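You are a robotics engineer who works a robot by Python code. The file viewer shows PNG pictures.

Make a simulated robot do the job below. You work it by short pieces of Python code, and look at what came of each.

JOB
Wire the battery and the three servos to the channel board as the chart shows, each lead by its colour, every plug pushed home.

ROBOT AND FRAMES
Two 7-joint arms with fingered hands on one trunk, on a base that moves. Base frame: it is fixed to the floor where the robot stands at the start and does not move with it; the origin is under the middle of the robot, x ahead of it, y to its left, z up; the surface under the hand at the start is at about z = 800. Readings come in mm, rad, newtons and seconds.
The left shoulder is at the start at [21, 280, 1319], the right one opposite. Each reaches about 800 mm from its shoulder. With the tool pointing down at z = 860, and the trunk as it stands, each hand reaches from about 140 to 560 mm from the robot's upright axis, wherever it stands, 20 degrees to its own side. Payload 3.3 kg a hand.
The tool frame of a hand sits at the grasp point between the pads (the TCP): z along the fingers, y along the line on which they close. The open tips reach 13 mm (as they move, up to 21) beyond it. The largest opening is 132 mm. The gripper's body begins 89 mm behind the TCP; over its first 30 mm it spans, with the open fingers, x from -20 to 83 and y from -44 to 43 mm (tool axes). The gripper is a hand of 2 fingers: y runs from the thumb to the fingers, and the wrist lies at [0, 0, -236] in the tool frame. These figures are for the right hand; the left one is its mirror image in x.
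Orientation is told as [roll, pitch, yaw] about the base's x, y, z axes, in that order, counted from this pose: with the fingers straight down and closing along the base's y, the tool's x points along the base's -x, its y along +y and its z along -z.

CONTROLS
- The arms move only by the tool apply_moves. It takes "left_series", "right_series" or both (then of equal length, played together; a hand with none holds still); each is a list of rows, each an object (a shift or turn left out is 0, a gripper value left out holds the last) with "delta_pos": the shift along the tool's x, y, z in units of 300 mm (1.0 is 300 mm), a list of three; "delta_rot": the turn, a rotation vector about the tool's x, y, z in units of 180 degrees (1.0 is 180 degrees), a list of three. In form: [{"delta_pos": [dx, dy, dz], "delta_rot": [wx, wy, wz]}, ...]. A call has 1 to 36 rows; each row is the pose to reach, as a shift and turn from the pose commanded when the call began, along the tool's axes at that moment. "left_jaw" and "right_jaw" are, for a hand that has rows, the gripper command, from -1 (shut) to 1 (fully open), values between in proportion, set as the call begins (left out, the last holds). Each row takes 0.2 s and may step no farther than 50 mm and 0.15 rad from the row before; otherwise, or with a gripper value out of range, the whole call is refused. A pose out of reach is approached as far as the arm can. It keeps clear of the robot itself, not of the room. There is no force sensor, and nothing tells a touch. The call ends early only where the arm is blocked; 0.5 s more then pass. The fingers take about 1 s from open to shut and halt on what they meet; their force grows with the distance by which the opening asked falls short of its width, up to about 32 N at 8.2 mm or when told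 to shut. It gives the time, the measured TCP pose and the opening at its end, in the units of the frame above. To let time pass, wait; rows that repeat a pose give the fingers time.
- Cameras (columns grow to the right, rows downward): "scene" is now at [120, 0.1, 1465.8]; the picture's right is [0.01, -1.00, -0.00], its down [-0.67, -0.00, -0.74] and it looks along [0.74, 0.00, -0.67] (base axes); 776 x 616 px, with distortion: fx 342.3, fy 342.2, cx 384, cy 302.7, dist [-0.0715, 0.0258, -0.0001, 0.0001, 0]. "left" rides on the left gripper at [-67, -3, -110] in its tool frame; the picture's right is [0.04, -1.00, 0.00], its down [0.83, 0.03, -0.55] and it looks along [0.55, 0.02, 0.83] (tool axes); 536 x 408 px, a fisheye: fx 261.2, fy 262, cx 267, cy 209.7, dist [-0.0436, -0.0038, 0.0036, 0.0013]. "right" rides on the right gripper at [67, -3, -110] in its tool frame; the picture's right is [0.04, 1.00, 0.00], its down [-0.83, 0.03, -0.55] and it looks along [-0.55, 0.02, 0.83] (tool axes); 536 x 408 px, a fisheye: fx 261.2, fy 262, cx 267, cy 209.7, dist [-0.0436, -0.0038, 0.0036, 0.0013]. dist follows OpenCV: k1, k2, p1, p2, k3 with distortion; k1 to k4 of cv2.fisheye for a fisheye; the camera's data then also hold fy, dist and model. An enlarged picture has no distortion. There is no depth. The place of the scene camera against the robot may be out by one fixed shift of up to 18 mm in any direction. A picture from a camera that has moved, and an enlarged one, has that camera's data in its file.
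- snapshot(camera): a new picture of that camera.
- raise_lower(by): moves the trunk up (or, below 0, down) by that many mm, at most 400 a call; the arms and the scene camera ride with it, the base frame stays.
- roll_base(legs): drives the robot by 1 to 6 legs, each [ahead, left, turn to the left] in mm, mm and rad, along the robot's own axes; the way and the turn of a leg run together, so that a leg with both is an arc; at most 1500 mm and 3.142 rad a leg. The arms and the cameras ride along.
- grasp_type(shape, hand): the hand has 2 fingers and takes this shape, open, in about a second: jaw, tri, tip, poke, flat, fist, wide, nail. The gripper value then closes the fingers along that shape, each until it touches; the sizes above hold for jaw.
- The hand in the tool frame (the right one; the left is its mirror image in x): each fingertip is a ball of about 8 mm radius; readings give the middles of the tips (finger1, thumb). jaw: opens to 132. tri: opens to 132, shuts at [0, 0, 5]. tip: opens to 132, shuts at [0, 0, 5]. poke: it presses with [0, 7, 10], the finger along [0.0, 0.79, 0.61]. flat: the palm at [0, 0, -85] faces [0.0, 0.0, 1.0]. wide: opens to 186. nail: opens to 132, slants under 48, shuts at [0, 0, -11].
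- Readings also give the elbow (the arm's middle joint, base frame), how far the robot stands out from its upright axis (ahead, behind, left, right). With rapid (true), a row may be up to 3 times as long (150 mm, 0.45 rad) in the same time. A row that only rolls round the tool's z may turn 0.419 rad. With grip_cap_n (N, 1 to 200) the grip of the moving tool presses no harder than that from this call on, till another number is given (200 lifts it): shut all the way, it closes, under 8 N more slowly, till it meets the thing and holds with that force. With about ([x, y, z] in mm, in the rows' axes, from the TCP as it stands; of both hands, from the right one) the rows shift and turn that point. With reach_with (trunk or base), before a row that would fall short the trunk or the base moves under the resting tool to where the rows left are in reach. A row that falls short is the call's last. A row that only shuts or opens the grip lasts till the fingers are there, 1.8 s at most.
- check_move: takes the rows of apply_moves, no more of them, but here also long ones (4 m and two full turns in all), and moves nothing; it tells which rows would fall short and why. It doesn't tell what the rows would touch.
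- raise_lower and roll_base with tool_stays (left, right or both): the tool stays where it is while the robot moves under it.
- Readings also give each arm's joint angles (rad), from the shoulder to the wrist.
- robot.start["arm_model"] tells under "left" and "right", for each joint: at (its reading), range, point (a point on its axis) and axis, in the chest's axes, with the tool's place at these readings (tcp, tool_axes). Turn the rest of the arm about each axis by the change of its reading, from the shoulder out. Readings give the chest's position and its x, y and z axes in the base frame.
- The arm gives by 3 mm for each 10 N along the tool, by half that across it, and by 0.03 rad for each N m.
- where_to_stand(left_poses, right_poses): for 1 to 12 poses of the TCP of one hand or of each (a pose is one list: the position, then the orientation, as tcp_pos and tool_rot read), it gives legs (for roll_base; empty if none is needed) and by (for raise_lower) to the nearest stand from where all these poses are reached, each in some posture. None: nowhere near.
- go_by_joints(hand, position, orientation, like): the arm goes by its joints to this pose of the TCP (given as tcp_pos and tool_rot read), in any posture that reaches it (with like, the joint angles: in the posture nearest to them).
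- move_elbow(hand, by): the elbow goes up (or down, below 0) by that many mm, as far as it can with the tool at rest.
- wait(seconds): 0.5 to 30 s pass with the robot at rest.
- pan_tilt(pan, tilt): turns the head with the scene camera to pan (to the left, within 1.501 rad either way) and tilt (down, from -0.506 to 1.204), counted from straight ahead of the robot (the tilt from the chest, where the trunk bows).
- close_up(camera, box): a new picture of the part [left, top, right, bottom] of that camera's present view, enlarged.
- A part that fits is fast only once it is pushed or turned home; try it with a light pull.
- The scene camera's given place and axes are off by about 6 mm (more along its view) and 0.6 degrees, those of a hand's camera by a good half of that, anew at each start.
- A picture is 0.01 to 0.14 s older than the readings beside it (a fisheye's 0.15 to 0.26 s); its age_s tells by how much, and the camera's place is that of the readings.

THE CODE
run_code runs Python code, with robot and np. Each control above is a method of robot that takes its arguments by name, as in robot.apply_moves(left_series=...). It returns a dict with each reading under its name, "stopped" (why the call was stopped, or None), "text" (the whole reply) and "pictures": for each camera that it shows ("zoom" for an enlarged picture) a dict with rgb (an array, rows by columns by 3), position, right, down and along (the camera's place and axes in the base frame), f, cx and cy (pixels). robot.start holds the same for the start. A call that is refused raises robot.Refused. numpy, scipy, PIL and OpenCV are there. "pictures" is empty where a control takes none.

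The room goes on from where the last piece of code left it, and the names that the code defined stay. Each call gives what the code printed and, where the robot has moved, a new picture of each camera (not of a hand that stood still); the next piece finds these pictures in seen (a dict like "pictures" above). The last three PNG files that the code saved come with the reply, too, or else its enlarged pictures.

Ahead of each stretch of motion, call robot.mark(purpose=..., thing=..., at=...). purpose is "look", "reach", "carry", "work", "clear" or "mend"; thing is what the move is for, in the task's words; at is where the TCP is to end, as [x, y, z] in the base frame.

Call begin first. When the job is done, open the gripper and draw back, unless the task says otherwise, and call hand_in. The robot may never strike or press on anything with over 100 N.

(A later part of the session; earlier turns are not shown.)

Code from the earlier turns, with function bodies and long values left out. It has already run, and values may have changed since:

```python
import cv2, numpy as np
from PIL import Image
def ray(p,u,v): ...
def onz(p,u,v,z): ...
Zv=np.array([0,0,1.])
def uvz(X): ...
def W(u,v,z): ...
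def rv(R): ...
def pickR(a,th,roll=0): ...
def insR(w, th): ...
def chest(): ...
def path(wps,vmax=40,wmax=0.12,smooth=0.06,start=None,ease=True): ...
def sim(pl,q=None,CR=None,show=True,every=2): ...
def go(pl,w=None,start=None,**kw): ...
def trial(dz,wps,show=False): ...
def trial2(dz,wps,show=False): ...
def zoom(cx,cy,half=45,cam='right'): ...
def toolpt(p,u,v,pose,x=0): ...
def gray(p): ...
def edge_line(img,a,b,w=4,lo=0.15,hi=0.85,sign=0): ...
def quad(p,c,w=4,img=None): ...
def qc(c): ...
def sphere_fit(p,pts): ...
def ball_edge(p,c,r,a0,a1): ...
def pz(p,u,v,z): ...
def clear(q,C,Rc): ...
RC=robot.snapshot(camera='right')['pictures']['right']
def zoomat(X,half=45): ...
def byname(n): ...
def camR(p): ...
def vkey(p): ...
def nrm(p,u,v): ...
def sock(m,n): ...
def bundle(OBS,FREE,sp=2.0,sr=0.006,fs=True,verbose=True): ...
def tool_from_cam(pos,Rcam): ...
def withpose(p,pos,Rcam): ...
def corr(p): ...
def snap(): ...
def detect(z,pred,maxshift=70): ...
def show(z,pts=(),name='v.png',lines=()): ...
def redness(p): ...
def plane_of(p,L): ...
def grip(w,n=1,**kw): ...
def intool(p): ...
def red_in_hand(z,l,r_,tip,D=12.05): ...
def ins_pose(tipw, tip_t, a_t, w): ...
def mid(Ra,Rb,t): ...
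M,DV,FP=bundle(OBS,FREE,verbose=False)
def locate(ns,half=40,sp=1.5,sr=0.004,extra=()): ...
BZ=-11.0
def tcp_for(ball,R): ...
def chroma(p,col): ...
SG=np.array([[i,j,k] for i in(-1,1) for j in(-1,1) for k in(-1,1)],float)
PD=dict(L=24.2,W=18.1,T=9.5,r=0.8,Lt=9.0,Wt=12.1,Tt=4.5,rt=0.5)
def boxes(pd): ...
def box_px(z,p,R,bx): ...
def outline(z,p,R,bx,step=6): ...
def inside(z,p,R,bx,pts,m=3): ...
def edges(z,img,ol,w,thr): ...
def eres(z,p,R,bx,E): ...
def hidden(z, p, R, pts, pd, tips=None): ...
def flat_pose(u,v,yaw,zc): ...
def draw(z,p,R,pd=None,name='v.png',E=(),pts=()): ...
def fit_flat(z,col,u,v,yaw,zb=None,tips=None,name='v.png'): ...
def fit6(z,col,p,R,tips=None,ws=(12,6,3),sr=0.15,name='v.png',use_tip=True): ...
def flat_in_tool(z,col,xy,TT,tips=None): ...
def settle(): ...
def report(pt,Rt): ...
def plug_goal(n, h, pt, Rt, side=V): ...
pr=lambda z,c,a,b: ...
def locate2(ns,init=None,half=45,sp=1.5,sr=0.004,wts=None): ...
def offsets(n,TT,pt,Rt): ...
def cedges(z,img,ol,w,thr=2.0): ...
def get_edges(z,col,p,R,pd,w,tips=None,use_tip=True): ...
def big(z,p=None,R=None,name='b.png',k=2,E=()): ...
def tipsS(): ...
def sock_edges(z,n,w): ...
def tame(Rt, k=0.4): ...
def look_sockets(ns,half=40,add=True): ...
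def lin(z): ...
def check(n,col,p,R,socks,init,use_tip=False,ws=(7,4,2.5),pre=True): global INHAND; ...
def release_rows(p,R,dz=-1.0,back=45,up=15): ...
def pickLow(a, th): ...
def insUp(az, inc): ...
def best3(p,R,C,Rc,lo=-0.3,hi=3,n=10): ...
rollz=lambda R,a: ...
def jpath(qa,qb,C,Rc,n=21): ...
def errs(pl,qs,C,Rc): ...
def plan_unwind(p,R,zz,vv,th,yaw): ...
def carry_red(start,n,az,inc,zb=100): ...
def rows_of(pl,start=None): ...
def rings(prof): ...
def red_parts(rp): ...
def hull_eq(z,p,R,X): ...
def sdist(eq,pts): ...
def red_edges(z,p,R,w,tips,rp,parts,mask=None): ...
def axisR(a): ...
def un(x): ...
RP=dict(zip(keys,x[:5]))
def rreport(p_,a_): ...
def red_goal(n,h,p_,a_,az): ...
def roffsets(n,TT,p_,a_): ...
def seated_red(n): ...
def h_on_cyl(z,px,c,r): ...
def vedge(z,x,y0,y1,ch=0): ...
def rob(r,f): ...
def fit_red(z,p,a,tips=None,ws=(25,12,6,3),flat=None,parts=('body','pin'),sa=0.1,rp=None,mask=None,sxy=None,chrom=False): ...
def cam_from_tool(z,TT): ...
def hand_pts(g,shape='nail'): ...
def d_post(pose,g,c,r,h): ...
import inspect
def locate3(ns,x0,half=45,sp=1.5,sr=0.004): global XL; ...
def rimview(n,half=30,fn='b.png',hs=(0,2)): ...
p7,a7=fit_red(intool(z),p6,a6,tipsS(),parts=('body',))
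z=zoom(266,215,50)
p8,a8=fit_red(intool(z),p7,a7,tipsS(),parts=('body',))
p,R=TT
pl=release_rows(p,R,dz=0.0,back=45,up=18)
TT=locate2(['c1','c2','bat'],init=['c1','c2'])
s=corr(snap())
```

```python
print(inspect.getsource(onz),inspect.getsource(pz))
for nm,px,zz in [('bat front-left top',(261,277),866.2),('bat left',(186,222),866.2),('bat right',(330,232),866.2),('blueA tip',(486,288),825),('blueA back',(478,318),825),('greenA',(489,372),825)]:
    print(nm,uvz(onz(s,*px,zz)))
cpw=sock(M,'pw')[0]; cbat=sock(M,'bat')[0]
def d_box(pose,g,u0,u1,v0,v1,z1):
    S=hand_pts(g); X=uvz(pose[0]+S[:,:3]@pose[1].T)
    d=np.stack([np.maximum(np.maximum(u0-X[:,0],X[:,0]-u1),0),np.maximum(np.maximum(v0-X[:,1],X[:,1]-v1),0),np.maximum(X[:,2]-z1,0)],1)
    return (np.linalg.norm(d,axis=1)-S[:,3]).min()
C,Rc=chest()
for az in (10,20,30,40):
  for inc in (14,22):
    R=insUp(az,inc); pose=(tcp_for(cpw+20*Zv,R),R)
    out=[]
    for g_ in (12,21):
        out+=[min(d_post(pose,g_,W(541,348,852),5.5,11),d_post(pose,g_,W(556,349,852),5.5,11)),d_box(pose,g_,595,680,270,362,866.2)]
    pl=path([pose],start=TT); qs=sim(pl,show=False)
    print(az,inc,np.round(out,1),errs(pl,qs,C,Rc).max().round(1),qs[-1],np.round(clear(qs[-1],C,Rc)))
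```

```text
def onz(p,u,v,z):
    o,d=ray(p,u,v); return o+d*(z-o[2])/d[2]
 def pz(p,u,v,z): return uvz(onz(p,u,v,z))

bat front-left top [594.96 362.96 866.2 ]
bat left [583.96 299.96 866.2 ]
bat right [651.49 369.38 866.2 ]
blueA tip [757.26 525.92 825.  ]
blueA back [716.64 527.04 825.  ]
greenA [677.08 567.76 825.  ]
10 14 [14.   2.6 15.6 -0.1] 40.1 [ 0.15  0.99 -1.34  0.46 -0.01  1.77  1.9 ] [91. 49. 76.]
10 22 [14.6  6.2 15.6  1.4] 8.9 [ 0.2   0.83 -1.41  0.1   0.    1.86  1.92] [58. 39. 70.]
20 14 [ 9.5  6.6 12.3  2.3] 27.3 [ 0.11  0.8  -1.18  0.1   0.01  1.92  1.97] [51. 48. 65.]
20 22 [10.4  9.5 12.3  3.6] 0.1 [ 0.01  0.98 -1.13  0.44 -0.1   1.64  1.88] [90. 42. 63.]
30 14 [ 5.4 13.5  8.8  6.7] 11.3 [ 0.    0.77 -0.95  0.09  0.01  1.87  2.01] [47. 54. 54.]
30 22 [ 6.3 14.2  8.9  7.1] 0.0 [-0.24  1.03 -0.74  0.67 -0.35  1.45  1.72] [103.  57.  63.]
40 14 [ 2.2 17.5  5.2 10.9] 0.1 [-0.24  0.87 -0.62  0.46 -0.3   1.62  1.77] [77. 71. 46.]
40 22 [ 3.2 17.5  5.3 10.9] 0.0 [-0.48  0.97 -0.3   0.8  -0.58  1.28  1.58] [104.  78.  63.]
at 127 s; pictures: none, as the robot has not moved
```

```python
Rg=insUp(30,22); gp=(tcp_for(cpw+20.5*Zv,Rg),Rg)
pre=(gp[0]-Rg[:,2]*16+3*Zv,Rg)
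wps=[(W(572,366,906),mid(TT[1],Rg,0.5)),(gp[0]-Rg[:,2]*42+8*Zv,Rg),pre]
pl=path(wps,vmax=25,start=TT,smooth=0.08)
qs=sim(pl,every=1); print(errs(pl,qs,C,Rc).max())
print([round(d_post(x,21,cpw,6.2,26),1) for x in pl]); print([round(d_post(x,21,cpw,3,150),1) for x in pl]); print([round(d_box(x,21,590,680,270,365,866.2),1) for x in pl]);print([round(d_post(x,21,cbat,6.2,150),1) for x in pl])
```

```text
0 True [605. 351. 909.] [-0.23  0.99 -0.5   0.55 -0.42  1.55  1.8 ] [99. 40. 86.] elb [ 400.  367. 1180.]
1 True [590. 358. 908.] [-0.19  1.   -0.61  0.48 -0.34  1.62  1.85] [99. 27. 89.] elb [ 404.  366. 1179.]
2 True [569. 362. 904.] [-0.17  1.   -0.73  0.4  -0.24  1.68  1.89] [97. 15. 91.] elb [ 406.  364. 1177.]
3 True [549. 353. 898.] [-0.23  1.04 -0.74  0.5  -0.27  1.63  1.82] [105.  19.  90.] elb [ 398.  372. 1187.]
4 True [537. 341. 890.] [-0.28  1.06 -0.74  0.6  -0.3   1.57  1.76] [109.  28.  85.] elb [ 392.  376. 1194.]
5 True [541. 329. 881.] [-0.27  1.06 -0.73  0.64 -0.31  1.51  1.75] [108.  39.  77.] elb [ 392.  375. 1192.]
6 True [544. 324. 878.] [-0.27  1.05 -0.73  0.66 -0.31  1.49  1.75] [107.  44.  73.] elb [ 393.  374. 1191.]
0.057918787653000015
[np.float64(27.5), np.float64(26.4), np.float64(30.3), np.float64(30.4), np.float64(27.0), np.float64(15.8), np.float64(11.1)]
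[np.float64(4.7), np.float64(10.2), np.float64(20.4), np.float64(25.8), np.float64(26.7), np.float64(17.9), np.float64(14.0)]
[np.float64(37.1), np.float64(38.2), np.float64(38.1), np.float64(33.7), np.float64(28.5), np.float64(18.9), np.float64(14.2)]
[np.float64(42.6), np.float64(54.9), np.float64(70.0), np.float64(72.7), np.float64(71.8), np.float64(61.4), np.float64(56.3)]
at 127 s; pictures: none, as the robot has not moved
```

```python
wps=[(W(572,362,907),mid(TT[1],Rg,0.6)),(gp[0]-Rg[:,2]*39+9*Zv,Rg),pre]
pl=path(wps,vmax=22,start=TT,smooth=0.08)
qs=sim(pl,show=False); print(min(clear(q,C,Rc)[1] for q in qs),min(d_post(x,21,cpw,3,150) for x in pl))
robot.mark(purpose='reach',thing='red plug in POWER, to press it fully home',at=[float(x) for x in gp[0]])
go(pl,start=TT); settle()
TT=locate2(['pw','c2'],init=['c2'])
rimview('pw',half=30)
```

```text
17.88281919120311 3.6647205478274287
t 129.2 tcp [542.52 325.   877.5 ] w 26.7 q [-0.29  1.05 -0.71  0.66 -0.33  1.5   1.73] elbow [ 391.  371. 1191.] clear [108.  43.  74.] tips [[-0.2, 21.1, -11.4], [0.4, -21.7, -11.6]]
c2 rejected 468 2.7
Traceback (most recent call last):
  File "code116", line 6, in <module>
    TT=locate2(['pw','c2'],init=['c2'])
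  File "code59", line 22, in locate2
    if init: locate(init); x=DV[key].copy()
             ~~~~~~^^^^^^
  File "code49", line 4, in locate
    p=oo[0][1]; o0=np.array(p['position'],float); R0_=camR(p)
      ~~^^^
IndexError: list index out of range
at 130 s; pictures: scene, right, 436_zoom.png
```

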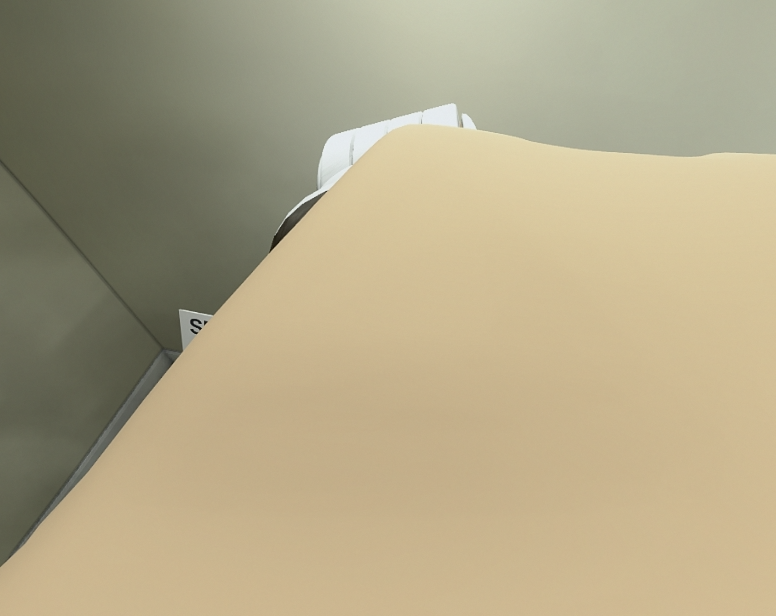

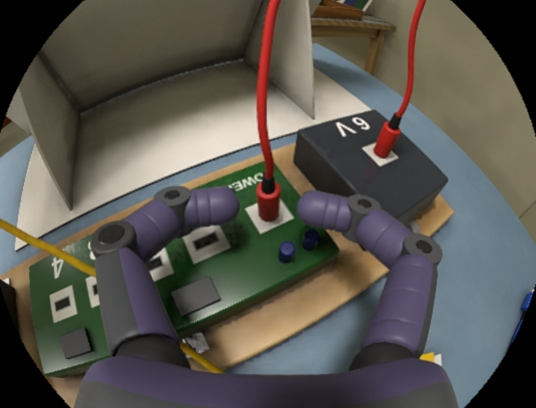

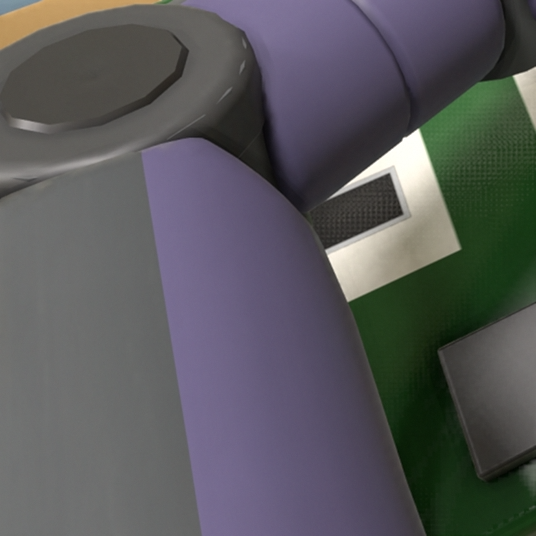

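```python
TT=locate2(['pw','c1','c4'],init=['c1','c4']); XL=list(DV.values())[-1].copy()
rimview('pw',half=24)
```

```text
cam corr [-3.4  -0.1  -2.33] mrad [0.02 1.03 1.93] rms px 0.49
true tcp [542.44 323.52 877.09] read [542.78 325.53 877.9 ]
cam corr [-3.47  0.26 -2.74] mrad [3.37 3.42 1.06] n [76, 106, 50] med 0.18 true tcp [542.41 323.5  876.95] read [542.78 325.53 877.9 ]
at 130 s; pictures: s.png, b.png
```

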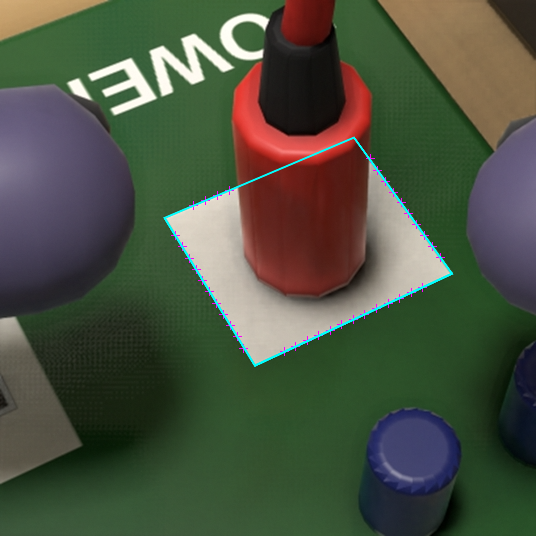

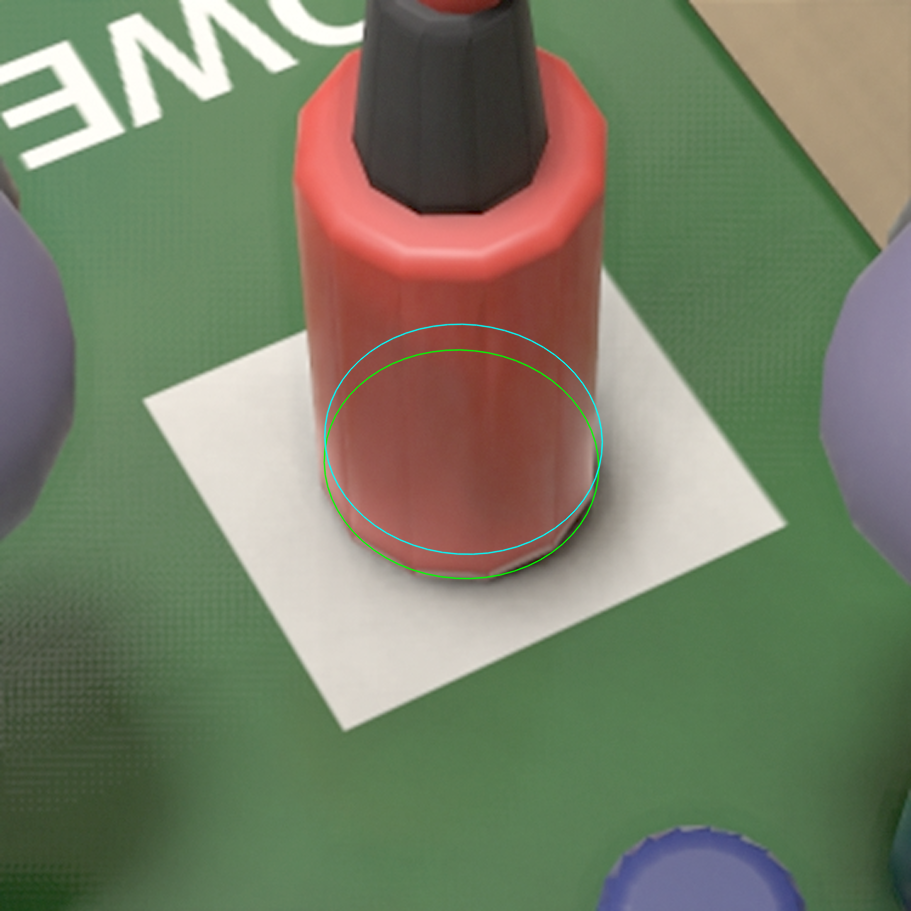

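```python
gp=(tcp_for(cpw+20.5*Zv,Rg)+Rg[:,1]*0.3,Rg)
pl=path([gp],vmax=8,start=TT,ease=False)
go(pl,w=20,start=TT)
robot.mark(purpose='work',thing='press the red plug home in POWER',at=[float(x) for x in gp[0]-3*Zv])
grip(0,n=4,grip_cap_n=22)
go([(gp[0]-2*Zv,Rg),(gp[0]-4*Zv,Rg),(gp[0]-4*Zv,Rg)],start=gp); settle()
TT=locate3(['pw','c1','c4'],XL)
rimview('pw',half=24)
```

```text
t 130.8 tcp [552.84 312.98 869.8 ] w 19.2 q [-0.26  1.04 -0.71  0.68 -0.34  1.45  1.73] elbow [ 394.  373. 1191.] clear [105.  55.  67.] tips [[0.8, 18.6, -10.7], [-0.4, -18.2, -12.6]]
t 132.3 tcp [552.58 312.82 869.7 ] w 6.9 q [-0.27  1.04 -0.71  0.69 -0.34  1.45  1.73] elbow [ 394.  369. 1186.] clear [105.  55.  66.] tips [[0.7, 10.1, -12.0], [0.1, -11.8, -12.1]]
t 133.0 tcp [553.69 314.61 866.8 ] w 6.9 q [-0.24  1.02 -0.74  0.65 -0.32  1.47  1.74] elbow [ 397.  365. 1188.] clear [102.  54.  64.] tips [[0.7, 10.1, -12.0], [0.1, -11.8, -12.1]]
cam corr [-3.55  0.31 -1.47] mrad [ 7.26  4.83 -1.19] n [27, 81, 63] med 0.33 true tcp [552.15 312.12 867.36] read [553.77 314.66 866.8 ]
at 134 s; pictures: scene, right, s.png, b.png
```

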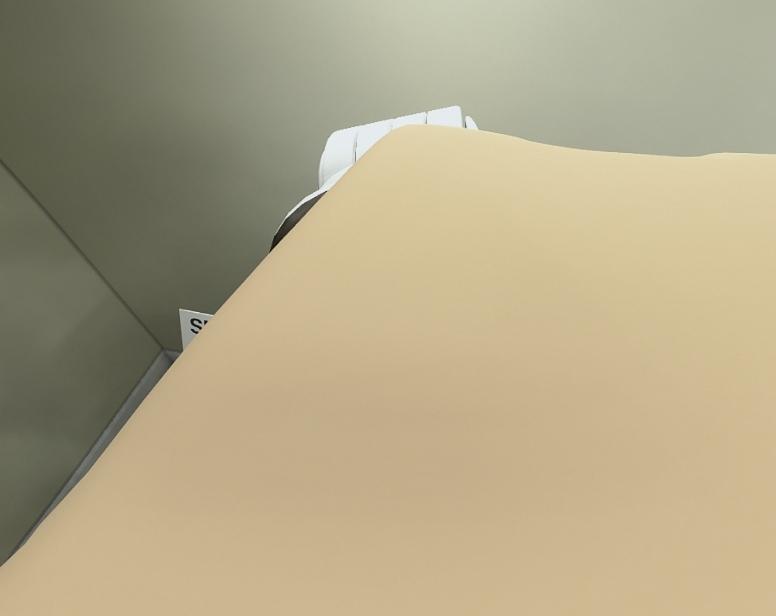

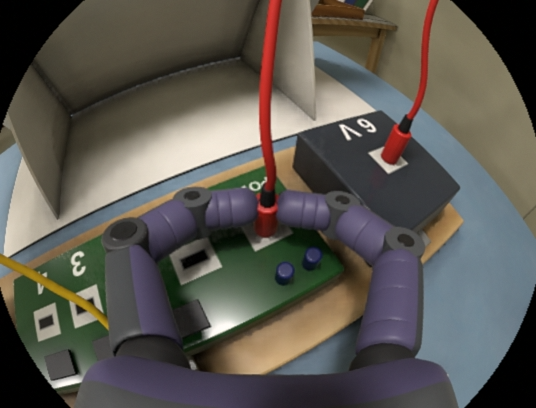

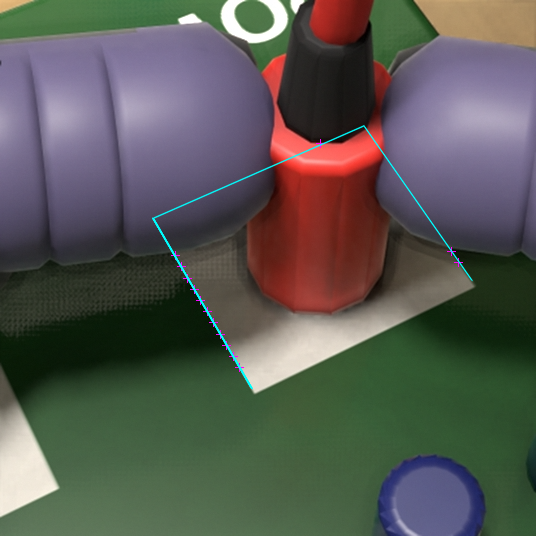

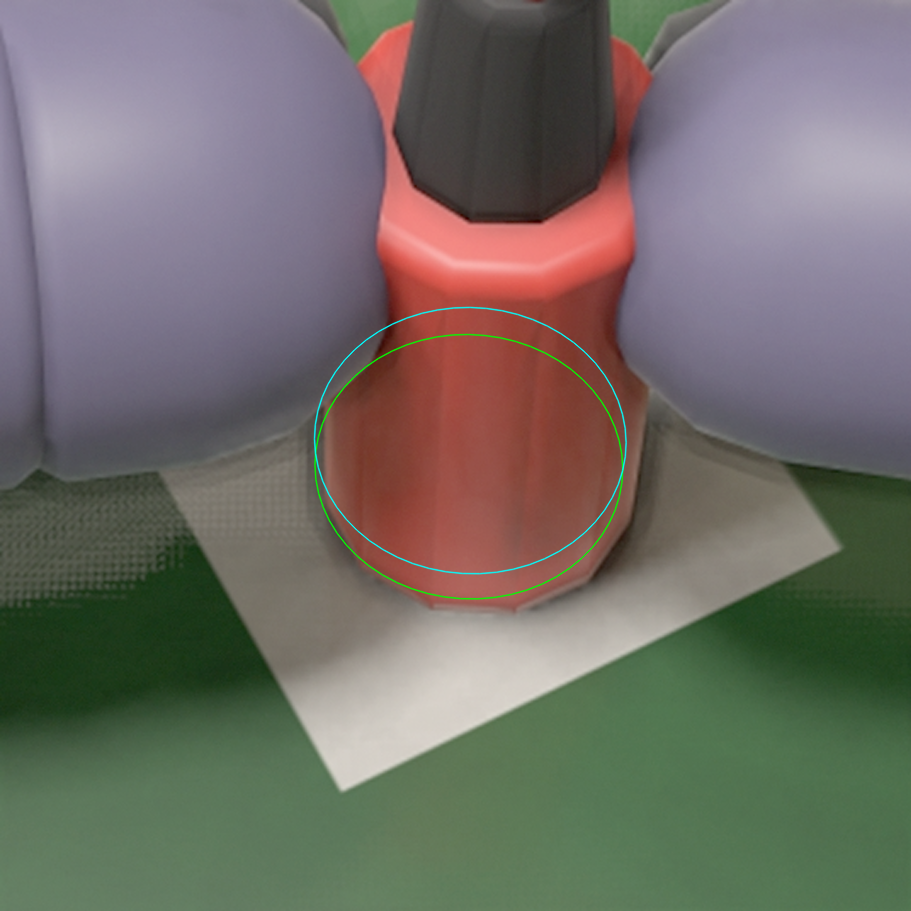

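```python
za=zoom(266,228,26)
p,R=TT
go([(p-1.8*Zv,R),(p-1.8*Zv,R)],start=TT); settle()
zb=zoom(266,228,26)
G=lambda z:(np.power(z['rgb']/255,0.6)*255).astype(np.uint8)
Image.fromarray(np.hstack([G(za),G(zb)])).resize((1608,804)).save('b.png')
```

```text
t 134.2 tcp [552.4  313.65 867.6 ] w 6.9 q [-0.22  1.02 -0.76  0.63 -0.31  1.48  1.74] elbow [ 397.  364. 1181.] clear [100.  54.  64.] tips [[0.7, 10.1, -12.0], [0.1, -11.8, -12.1]]
at 135 s; pictures: scene, b.png
```

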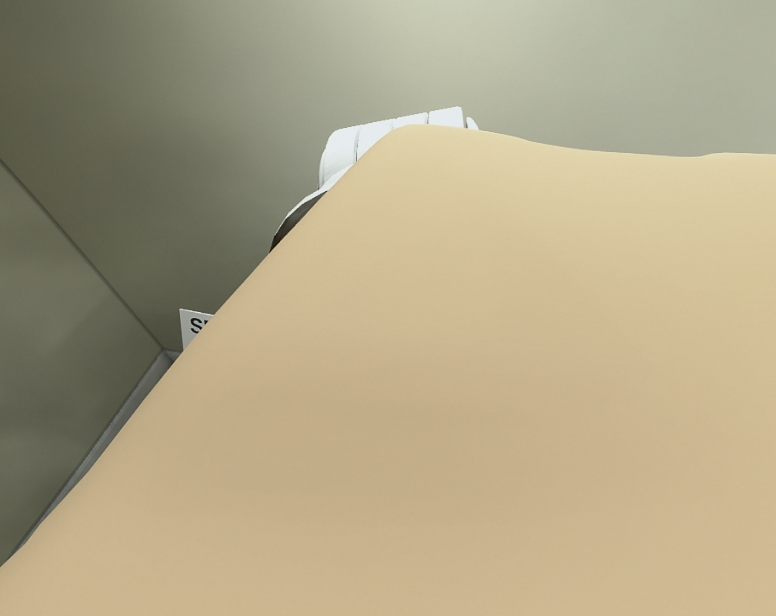

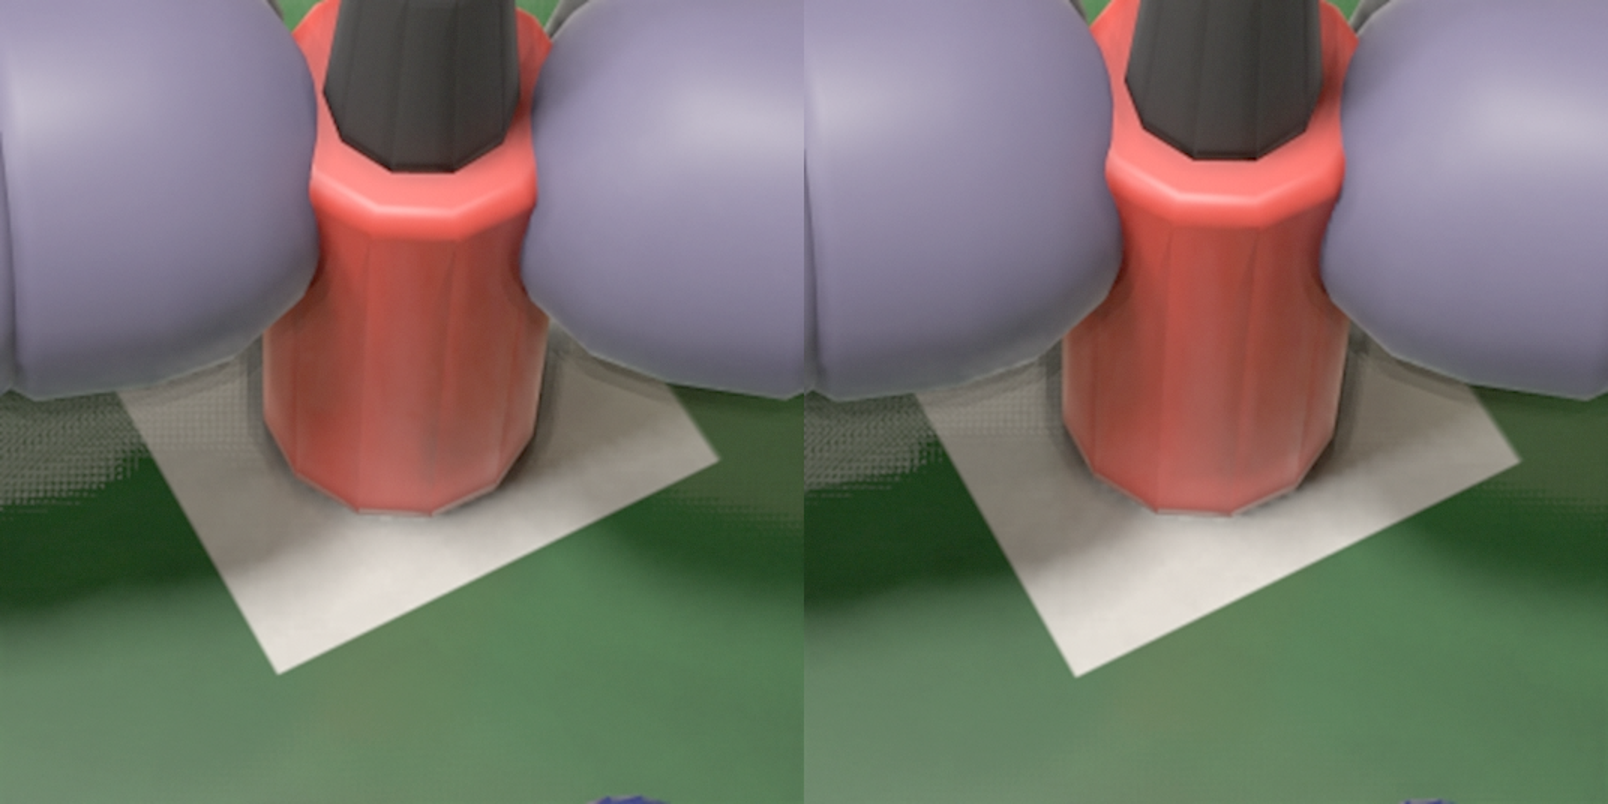

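```python
import os,glob
print(os.getcwd()); fs=sorted(glob.glob('*'),key=os.path.getmtime); print(len(fs)); print([f for f in fs if 'right' in f][:200])
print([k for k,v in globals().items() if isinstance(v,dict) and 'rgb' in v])
```

```text
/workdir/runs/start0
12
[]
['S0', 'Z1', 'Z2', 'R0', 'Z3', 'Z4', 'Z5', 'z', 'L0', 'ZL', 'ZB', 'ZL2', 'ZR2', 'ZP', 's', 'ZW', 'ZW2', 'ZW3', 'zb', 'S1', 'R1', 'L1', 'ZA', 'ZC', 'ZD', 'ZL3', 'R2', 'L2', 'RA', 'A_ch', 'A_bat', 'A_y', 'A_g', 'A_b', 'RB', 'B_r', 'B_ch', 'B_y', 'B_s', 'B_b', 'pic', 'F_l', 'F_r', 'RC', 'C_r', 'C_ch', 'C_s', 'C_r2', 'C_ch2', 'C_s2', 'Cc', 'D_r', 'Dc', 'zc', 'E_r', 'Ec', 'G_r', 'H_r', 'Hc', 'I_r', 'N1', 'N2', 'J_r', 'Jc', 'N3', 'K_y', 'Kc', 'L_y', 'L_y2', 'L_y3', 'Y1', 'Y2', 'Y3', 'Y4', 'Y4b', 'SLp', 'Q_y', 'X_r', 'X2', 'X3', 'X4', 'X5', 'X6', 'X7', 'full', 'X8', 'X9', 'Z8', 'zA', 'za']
at 135 s; pictures: none, as the robot has not moved
```

```python
names=['RC','Cc','Dc','Ec','Hc','Jc','Kc','N1','N2','N3','Y1','Y2','Y3','Y4','Y4b','SLp','Q_y','X2','X3','X4']
ims=[]
for n in names:
    im=cv2.resize(globals()[n]['rgb'],(320,280)).copy(); cv2.putText(im,n+str(globals()[n]['rgb'].shape[:2]),(5,20),0,0.6,(255,255,0),2); ims.append(im)
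Image.fromarray(np.vstack([np.hstack(ims[i:i+5]) for i in range(0,20,5)])).save('b.png'); print(fs)
```

```text
['now.json', 'printed.txt', 'r2.png', 'ra.png', 'v2.png', 'v3.png', 'b0.png', 'f.png', 'v.png', 's.png', 'b.png', 'pics']
at 135 s; pictures: b.png
```

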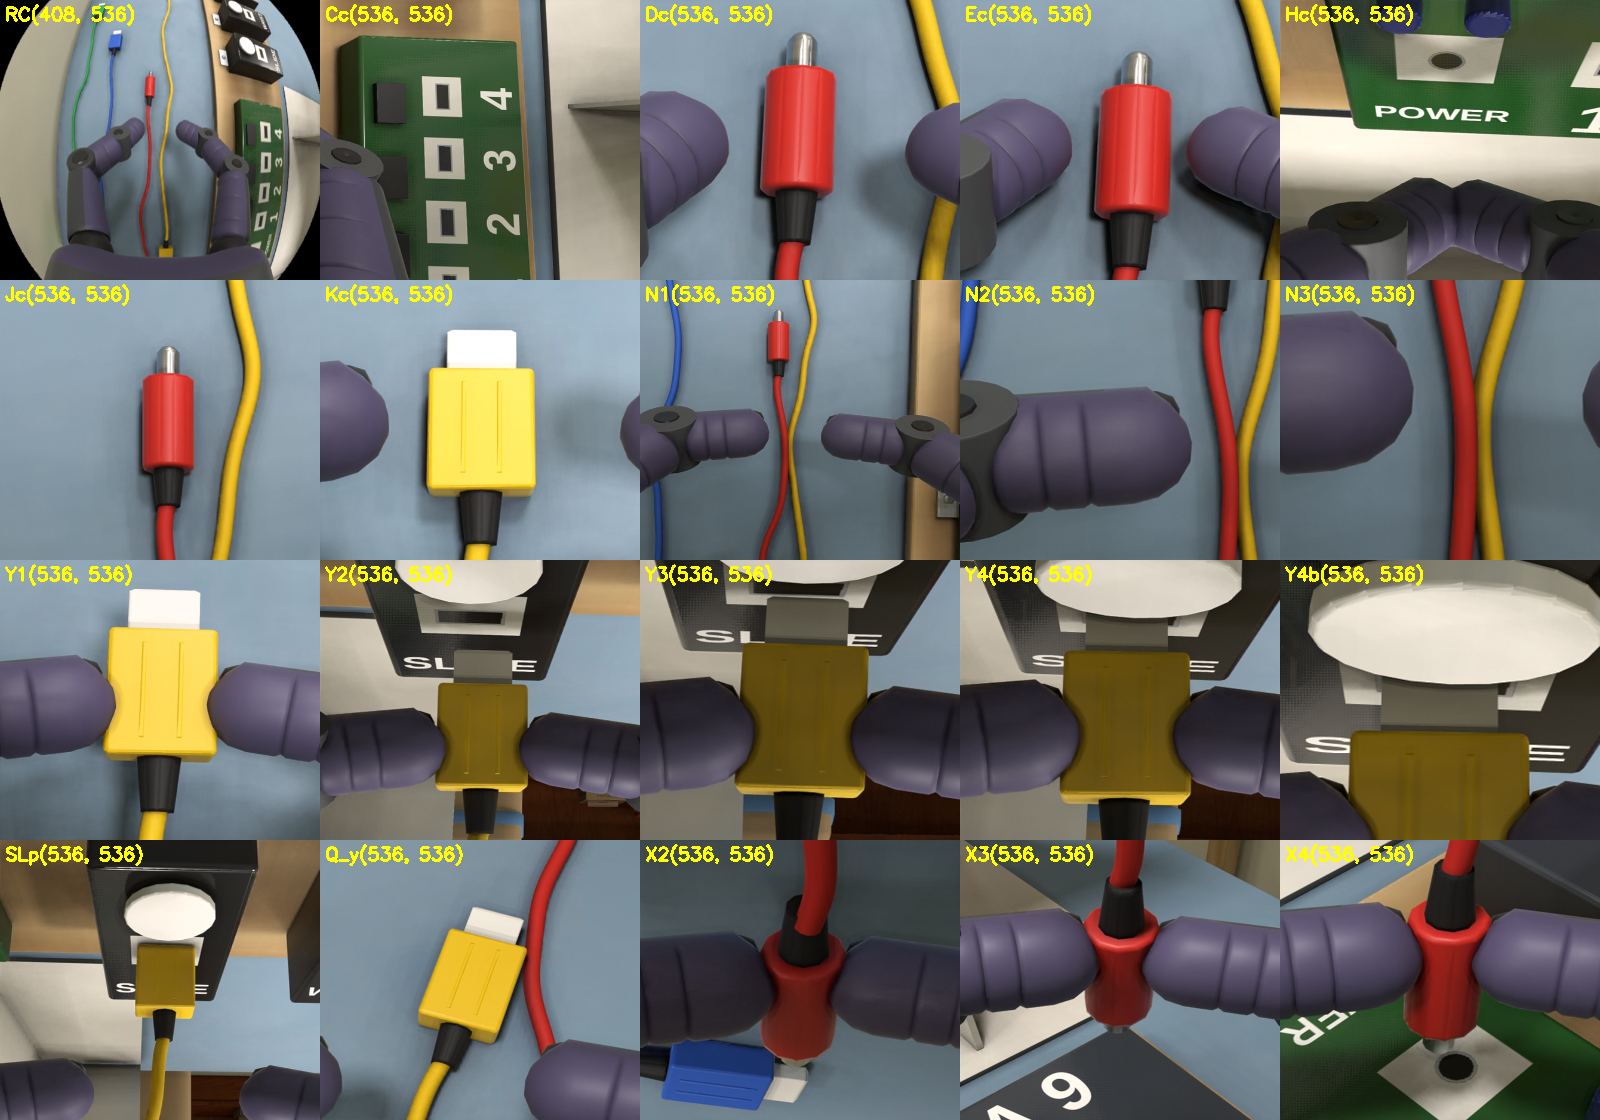

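```python
Image.fromarray(np.vstack([cv2.resize(RC['rgb'][150:408,80:460],None,fx=3,fy=3,interpolation=cv2.INTER_CUBIC),cv2.resize(seen['right']['rgb'][150:408,80:460] if 'right' in seen else snap()['rgb'][150:408,80:460],None,fx=3,fy=3,interpolation=cv2.INTER_CUBIC)])).save('b.png')
```

```text
at 135 s; pictures: b.png
```

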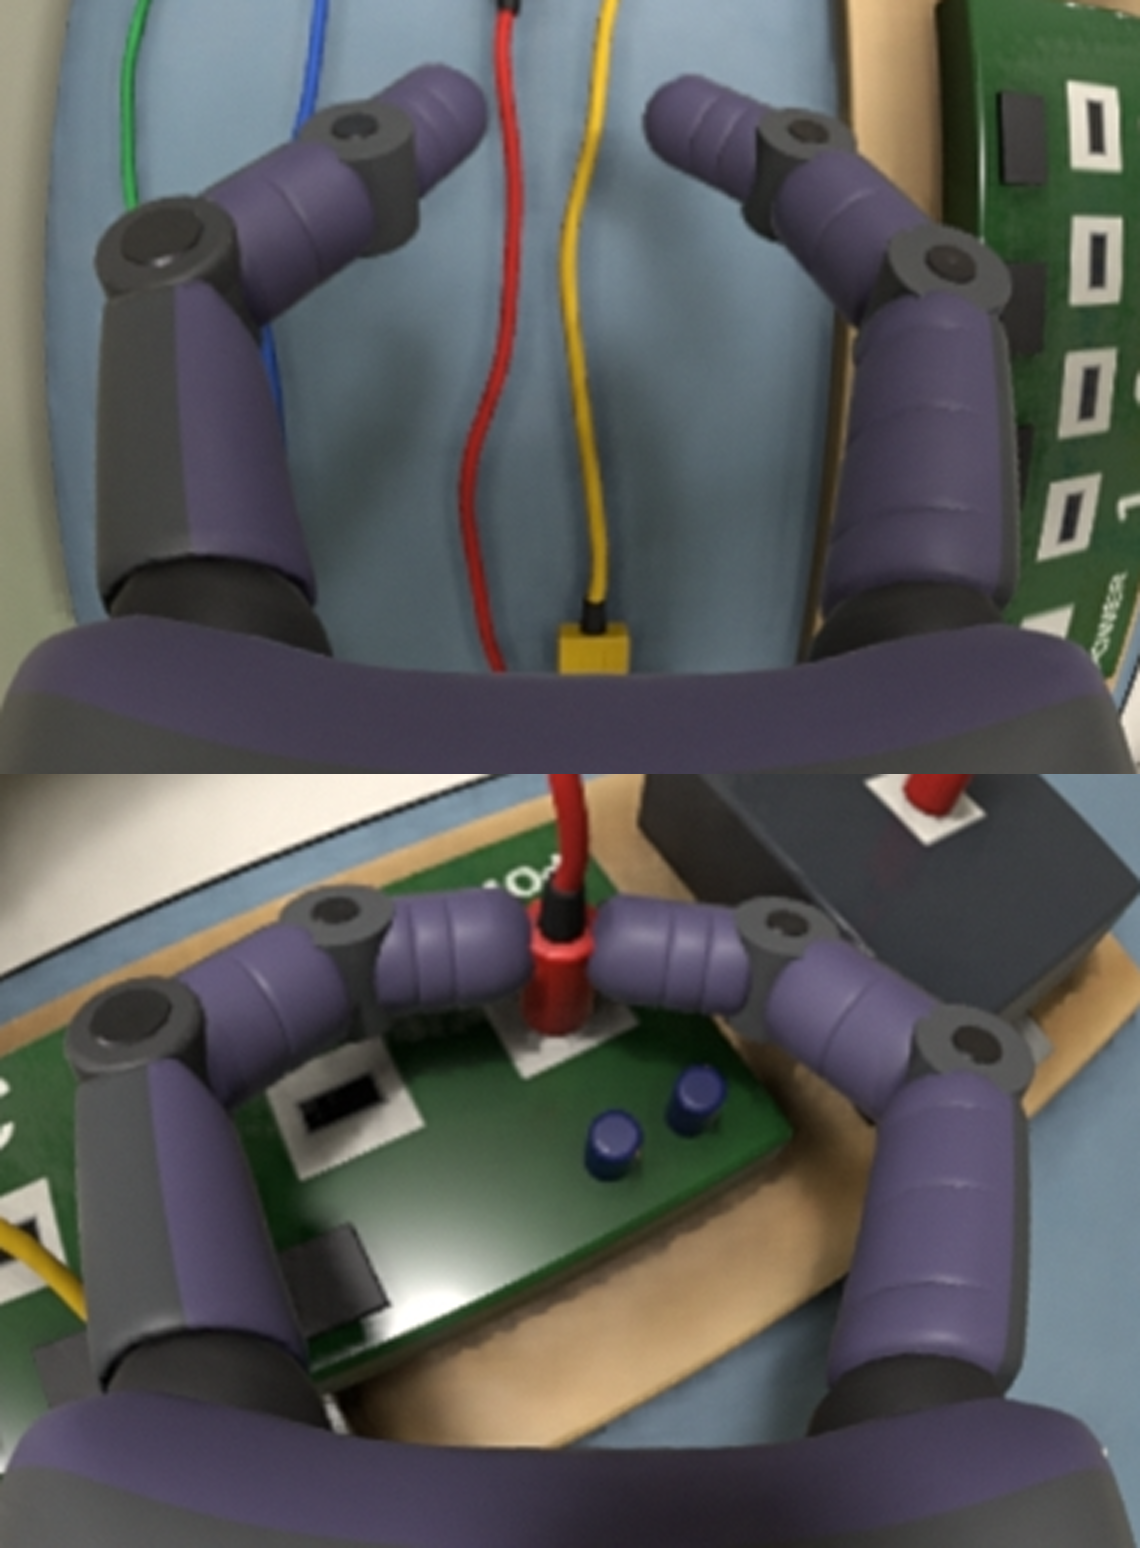

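```python
def tpt(pic,px,py,x):
    o,d=ray(intool(pic),80+(px+0.5)/3-0.5,150+(py+0.5)/3-0.5); return (o+d*(x-o[0])/d[0]).round(1)
for nm,px,py,x in [('thumb tip',440,110,0),('thumb dip',354,127,11),('thumb pip',162,232,13),('f tip',688,118,0),('f dip',807,131,10),('f pip',950,263,11.5)]: print('jaw',nm,tpt(RC,px,py,x))
for nm,px,py,x in [('thumb tip',485,945,0),('thumb dip',335,909,11),('thumb pip',130,1012,13),('f tip',640,950,0),('f dip',787,925,10),('f pip',977,1045,11.5)]: print('nail',nm,tpt(RC,px,py-774,x))
```

```text
jaw thumb tip [  0.  -21.5   7.1]
jaw thumb dip [ 11.  -30.  -18.4]
jaw thumb pip [ 13.  -47.4 -46.7]
jaw f tip [ 0.  21.7  7.4]
jaw f dip [ 10.   36.1 -13. ]
jaw f pip [ 11.5  46.  -45.9]
nail thumb tip [  0.  -12.1 -11.7]
nail thumb dip [ 11.  -32.2 -20.7]
nail thumb pip [ 13.  -51.3 -48.2]
nail f tip [  0.   11.6 -11.6]
nail f dip [ 10.   31.3 -19.1]
nail f pip [ 11.5  49.4 -47.5]
at 135 s; pictures: none, as the robot has not moved
```

```python
s=corr(snap()) if vkey(snap()) in DV else snap()
TTp=(TT[0]-0.0*Zv,TT[1])
def Rar(az,inc,roll): return rollz(insUp(az,inc),roll)
def spline(keys,n,ease=True):
    # keys: rows [s,u,v,z,az,inc,roll]
    from scipy.interpolate import PchipInterpolator
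    K=np.array(keys,float); f=PchipInterpolator(K[:,0],K[:,1:])
    w=np.ones(n)
    if ease: w[0]=w[-1]=0.3; w[1]=w[-2]=0.7
    t=np.cumsum(w)/w.sum()
    return [(W(*x[:3]),Rar(*x[3:])) for x in f(t)]
def steps(pl,start):
    P=[start]+pl; return max(np.linalg.norm(P[i+1][0]-P[i][0]) for i in range(len(pl))),max(np.linalg.norm(rv(P[i].__getitem__(1).T@P[i+1][1])) for i in range(len(pl)))
rel=[(TTp[0]+4.5*Zv,Rg)]*1
p1=TTp[0]+4.5*Zv
rel=[(p1-1.5*Zv,Rg),(p1,Rg)]
back=[(p1,Rg),(p1,Rg),(p1-Rg[:,2]*4+Zv,Rg),(p1-Rg[:,2]*16+5*Zv,Rg),(p1-Rg[:,2]*36+14*Zv,Rg)]
qb=sim(back,show=False)[-1]; b=uvz(back[-1][0]); print(b,qb)
for sg in (1,-1):
    keys=[[0,*b,30,22,0],[0.18,540,372,912,48,32,sg*0.5],[0.5,556,410,912,78,42,sg*3.0],[0.8,566,440,900,100,44,sg*5.4],[1,566,448,880,110,42,sg*2*np.pi]]
    pl=spline(keys,22); print(sg,steps(pl,back[-1])); qs=sim(pl,qb,every=2,show=(sg==SG) if 'SG' in globals() else False); print(errs(pl,qs,C,Rc).max(),qs[5],qs[-1])
```

```text
[535.46 341.02 899.35] [-0.33  1.1  -0.68  0.67 -0.36  1.54  1.73]
1 (np.float64(10.004221601683092), np.float64(0.5083002545799667))
Traceback (most recent call last):
  File "code125", line 21, in <module>
    pl=spline(keys,22); print(sg,steps(pl,back[-1])); qs=sim(pl,qb,every=2,show=(sg==SG) if 'SG' in globals() else False); print(errs(pl,qs,C,Rc).max(),qs[5],qs[-1])
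                                                         ~~~^^^^^^^^^^^^^^^^^^^^^^^^^^^^^^^^^^^^^^^^^^^^^^^^^^^^^^^^^^^^^
  File "code17", line 39, in sim
    if show and (i%every==0 or i==len(pl)-1 or not ok): print(i,ok,uvz(p).round(),q,np.array(clear(q,C,Rc)).round(),'elb',uvz(Rc@fk(q)[2][3]+C).round())
       ^^^^
ValueError: The truth value of an array with more than one element is ambiguous. Use a.any() or a.all()
at 135 s; pictures: none, as the robot has not moved
```

```python
def spline(keys,vmax=30,wmax=0.3,ease=True):
    from scipy.interpolate import PchipInterpolator
    K=np.array(keys,float); f=PchipInterpolator(K[:,0],K[:,1:]); ss=np.linspace(K[0,0],K[-1,0],300); X=f(ss)
    Rs=[Rar(*x[3:]) for x in X]
    c=np.r_[0,np.cumsum([max(np.linalg.norm(X[i+1,:3]-X[i,:3])/vmax,np.linalg.norm(rv(Rs[i].T@Rs[i+1]))/wmax,1e-6) for i in range(len(X)-1)])]
    n=int(np.ceil(c[-1]))+(2 if ease else 0); w=np.ones(n)
    if ease: w[0]=w[-1]=0.3; w[1]=w[-2]=0.7
    t=np.interp(np.cumsum(w)/w.sum()*c[-1],c,ss)
    return [(W(*x[:3]),Rar(*x[3:])) for x in f(t)]
for sg_ in (1,-1):
    keys=[[0,*b,30,22,0],[0.15,540,372,912,48,32,sg_*0.5],[0.5,556,410,915,78,42,sg_*3.0],[0.8,566,440,905,100,44,sg_*5.4],[1,566,448,885,110,42,sg_*2*np.pi]]
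    pl=spline(keys); print(sg_,len(pl),steps(pl,back[-1])); qs=sim(pl,qb,show=False); e=errs(pl,qs,C,Rc); print(e.max(),qs[5],qs[-1])
    if e.max()<30: sim(pl,qb,every=2); PLY=pl
```

```text
1 27 (np.float64(12.405034441231694), np.float64(0.2910295643181109))
279.4430085862709 [-0.79  0.69  0.9   1.12 -1.32  0.47  2.56] [-0.03  0.48  2.54  0.51  1.44 -1.98  2.97]
-1 21 (np.float64(15.753134103954972), np.float64(0.29766477828151117))
31.970222115296522 [-1.12  0.76  0.66  1.43 -0.64  0.61  0.34] [ 0.43  1.36 -2.41  1.61  1.25 -0.52 -2.97]
at 135 s; pictures: none, as the robot has not moved
```

```python
qs=sim(pl,qb,every=1); print(errs(pl,qs,C,Rc).round(1))
r=robot.check_move(right_series=rows_of(rel+back+pl,TT)); print(r['text'][:1500])
for az in (100,110,120,130):
    for inc in (35,42,50):
        R=insUp(az,inc); print(az,inc,best3(W(590,458,827)+R[:,2]*-5,R,C,Rc,-3,-1.5))
```

```text
0 True [536. 348. 903.] [-0.51  1.12 -0.41  0.8  -0.47  1.41  1.6 ] [127.  31. 101.] elb [ 369.  389. 1221.]
1 True [538. 362. 909.] [-0.86  1.07  0.1   1.01 -0.61  1.16  1.4 ] [138.  42. 112.] elb [ 327.  391. 1241.]
2 True [541. 376. 912.] [-1.06  0.96  0.39  1.21 -0.56  0.95  1.22] [141.  56. 117.] elb [ 288.  382. 1252.]
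3 True [543. 383. 913.] [-1.12  0.89  0.5   1.31 -0.54  0.82  0.96] [140.  67. 118.] elb [ 268.  374. 1255.]
4 True [546. 389. 914.] [-1.12  0.82  0.6   1.37 -0.62  0.7   0.63] [134.  76. 119.] elb [ 253.  363. 1249.]
5 True [548. 393. 914.] [-1.12  0.76  0.66  1.43 -0.64  0.61  0.34] [131.  84. 121.] elb [ 242.  355. 1246.]
6 True [550. 397. 915.] [-1.12  0.72  0.69  1.48 -0.64  0.53  0.05] [127.  91. 124.] elb [ 234.  348. 1243.]
7 True [552. 401. 915.] [-1.12  0.69  0.72  1.53 -0.63  0.46 -0.24] [125.  98. 112.] elb [ 227.  342. 1240.]
8 True [554. 405. 915.] [-1.12  0.66  0.74  1.57 -0.61  0.4  -0.52] [123. 104. 103.] elb [ 222.  336. 1238.]
9 True [556. 409. 915.] [-1.12  0.64  0.75  1.6  -0.59  0.34 -0.81] [121. 110.  98.] elb [ 217.  331. 1237.]
10 True [557. 414. 915.] [-1.12  0.61  0.75  1.64 -0.56  0.29 -1.1 ] [119. 116.  99.] elb [ 213.  327. 1235.]
11 True [559. 418. 914.] [-1.12  0.6   0.74  1.66 -0.53  0.24 -1.38] [118. 121. 104.] elb [ 210.  324. 1234.]
12 True [561. 423. 913.] [-1.12  0.59  0.74  1.68 -0.5   0.19 -1.67] [118. 112. 113.] elb [ 209.  321. 1233.]
13 True [562. 427. 912.] [-1.12  0.58  0.72  1.7  -0.46  0.15 -1.96] [117. 101. 125.] elb [ 207.  320. 1232.]
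14 True [564. 431. 910.] [-1.12  0.58  0.71  1.72 -0.42  0.11 -2.25] [116.  95. 126.] elb [ 207.  319. 1231.]
15 True [565. 435. 909.] [-1.12  0.58  0.69  1.74 -0.38  0.06 -2.55] [116.  96. 125.] elb [ 206.  318. 1231.]
16 True [566. 439. 906.] [-1.12  0.58  0.66  1.75 -0.32  0.02 -2.84] [116. 102. 124.] elb [ 206.  317. 1230.]
17 False [566. 442. 903.] [-1.12  0.75  0.46  1.69 -0.09 -0.02 -2.97] [126. 105. 110.] elb [ 236.  348. 1240.]
18 True [566. 445. 896.] [-1.1   1.41 -0.59  1.7   0.96 -0.28 -2.81] [158. 132. 121.] elb [ 371.  416. 1303.]
19 True [566. 447. 889.] [-0.39  1.43 -1.41  1.66  1.09 -0.39 -2.97] [151. 134. 116.] elb [ 394.  414. 1288.]
20 True [566. 448. 885.] [ 0.43  1.36 -2.41  1.61  1.25 -0.52 -2.97] [148. 140. 113.] elb [ 429.  408. 1272.]
[ 2.7  2.7  2.7  2.7  2.7  2.7  2.7  2.7  2.7  2.7  2.7  2.7  2.7  2.7  2.7  2.7  2.7 32.   2.7  2.7  2.7]
every row is in reach
right fingertips at the last pose, as now bent (base frame): [[1513.0, 28.0, 890.0], [1508.0, 50.0, 890.0]]
100 35 (0.21, array([-0.02,  1.08, -1.98,  0.95,  1.26, -0.35, -2.78]))
100 42 (0.25, array([ 0.27,  1.18, -2.32,  1.15,  1.18, -0.4 , -2.76]))
100 50 (0.19, array([ 0.46,  1.31, -2.33,  1.34,  0.93, -0.28, -2.81]))
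110 35 (0.2, array([ 0.12,  1.09, -2.12,  1.15,  1.26, -0.58, -2.8 ]))
110 42 (0.24, array([ 0.35,  1.19, -2.33,  1.32,  1.13, -0.56, -2.76]))
110 50 (0.24, array([ 0.5 ,  1.33, -2.3 ,  1.47,  0.86, -0.44, -2.76]))
120 35 (0.22, array([ 0.26,  1.08, -2.26,  1.29,  1.25, -0.81, -2.77]))
120 42 (0.27, array([ 0.39,  1.2 , -2.28,  1.45,  1.06, -0.72, -2.73]))
120 50 (0.32, array([ 0.5 ,  1.34, -2.21,  1.57,  0.76, -0.6 , -2.68]))
130 35 (0.26, array([ 0.33,  1.08, -2.24,  1.4 ,  1.19, -0.98, -2.74]))
130 42 (0.33, array([ 0.44,  1.2 , -2.23,  1.54,  0.95, -0.89, -2.66]))
130 50 (0.44, array([ 0.5 ,  1.34, -2.12,  1.64,  0.63, -0.75, -2.56]))
at 135 s; pictures: scene
```

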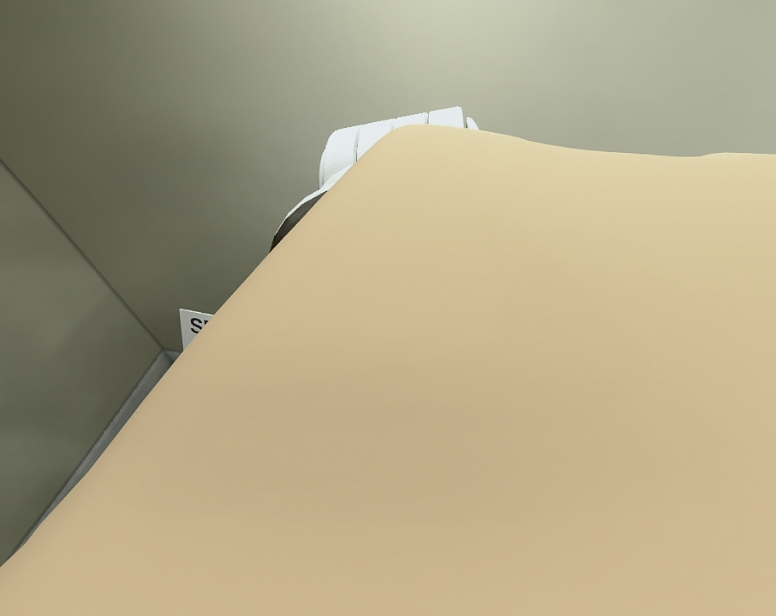

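```python
back=[(p1-2*Zv,Rg),(p1-0.5*Zv,Rg),(p1-Rg[:,2]*4+Zv,Rg),(p1-Rg[:,2]*16+5*Zv,Rg),(p1-Rg[:,2]*36+14*Zv,Rg)]
robot.mark(purpose='clear',thing='red plug in POWER',at=[float(x) for x in back[-1][0]])
go(back,w=26,start=TT)
keys=[[0,*b,30,22,0],[0.15,540,372,912,48,32,-0.5],[0.5,556,410,915,78,42,-3.0],[0.8,566,440,905,100,44,-5.3],[1,566,448,890,110,44,-6.0]]
pl=spline(keys)
robot.mark(purpose='reach',thing='loose yellow plug',at=[float(x) for x in W(588,456,824)])
r=go(pl,start=back[-1],rapid=True); print(r['stopped']); settle()
Image.fromarray(snap()['rgb']).resize((1072,816)).save('f.png')
```

```text
t 136.3 tcp [538.67 341.58 895.6 ] w 26.1 q [-0.35  1.11 -0.66  0.69 -0.37  1.52  1.7 ] elbow [ 386.  384. 1209.] clear [118.  26.  93.] tips [[-0.6, 21.5, -10.8], [-0.1, -22.1, -12.2]]
t 141.6 tcp [567.88 446.99 888.2 ] w 26.7 q [-0.62  1.45 -1.14  1.7   1.03 -0.4  -2.81] elbow [ 391.  416. 1296.] clear [150. 131. 116.] tips [[-0.6, 21.5, -10.8], [-0.1, -22.1, -12.2]]
None
at 142 s; pictures: scene, right, f.png
```

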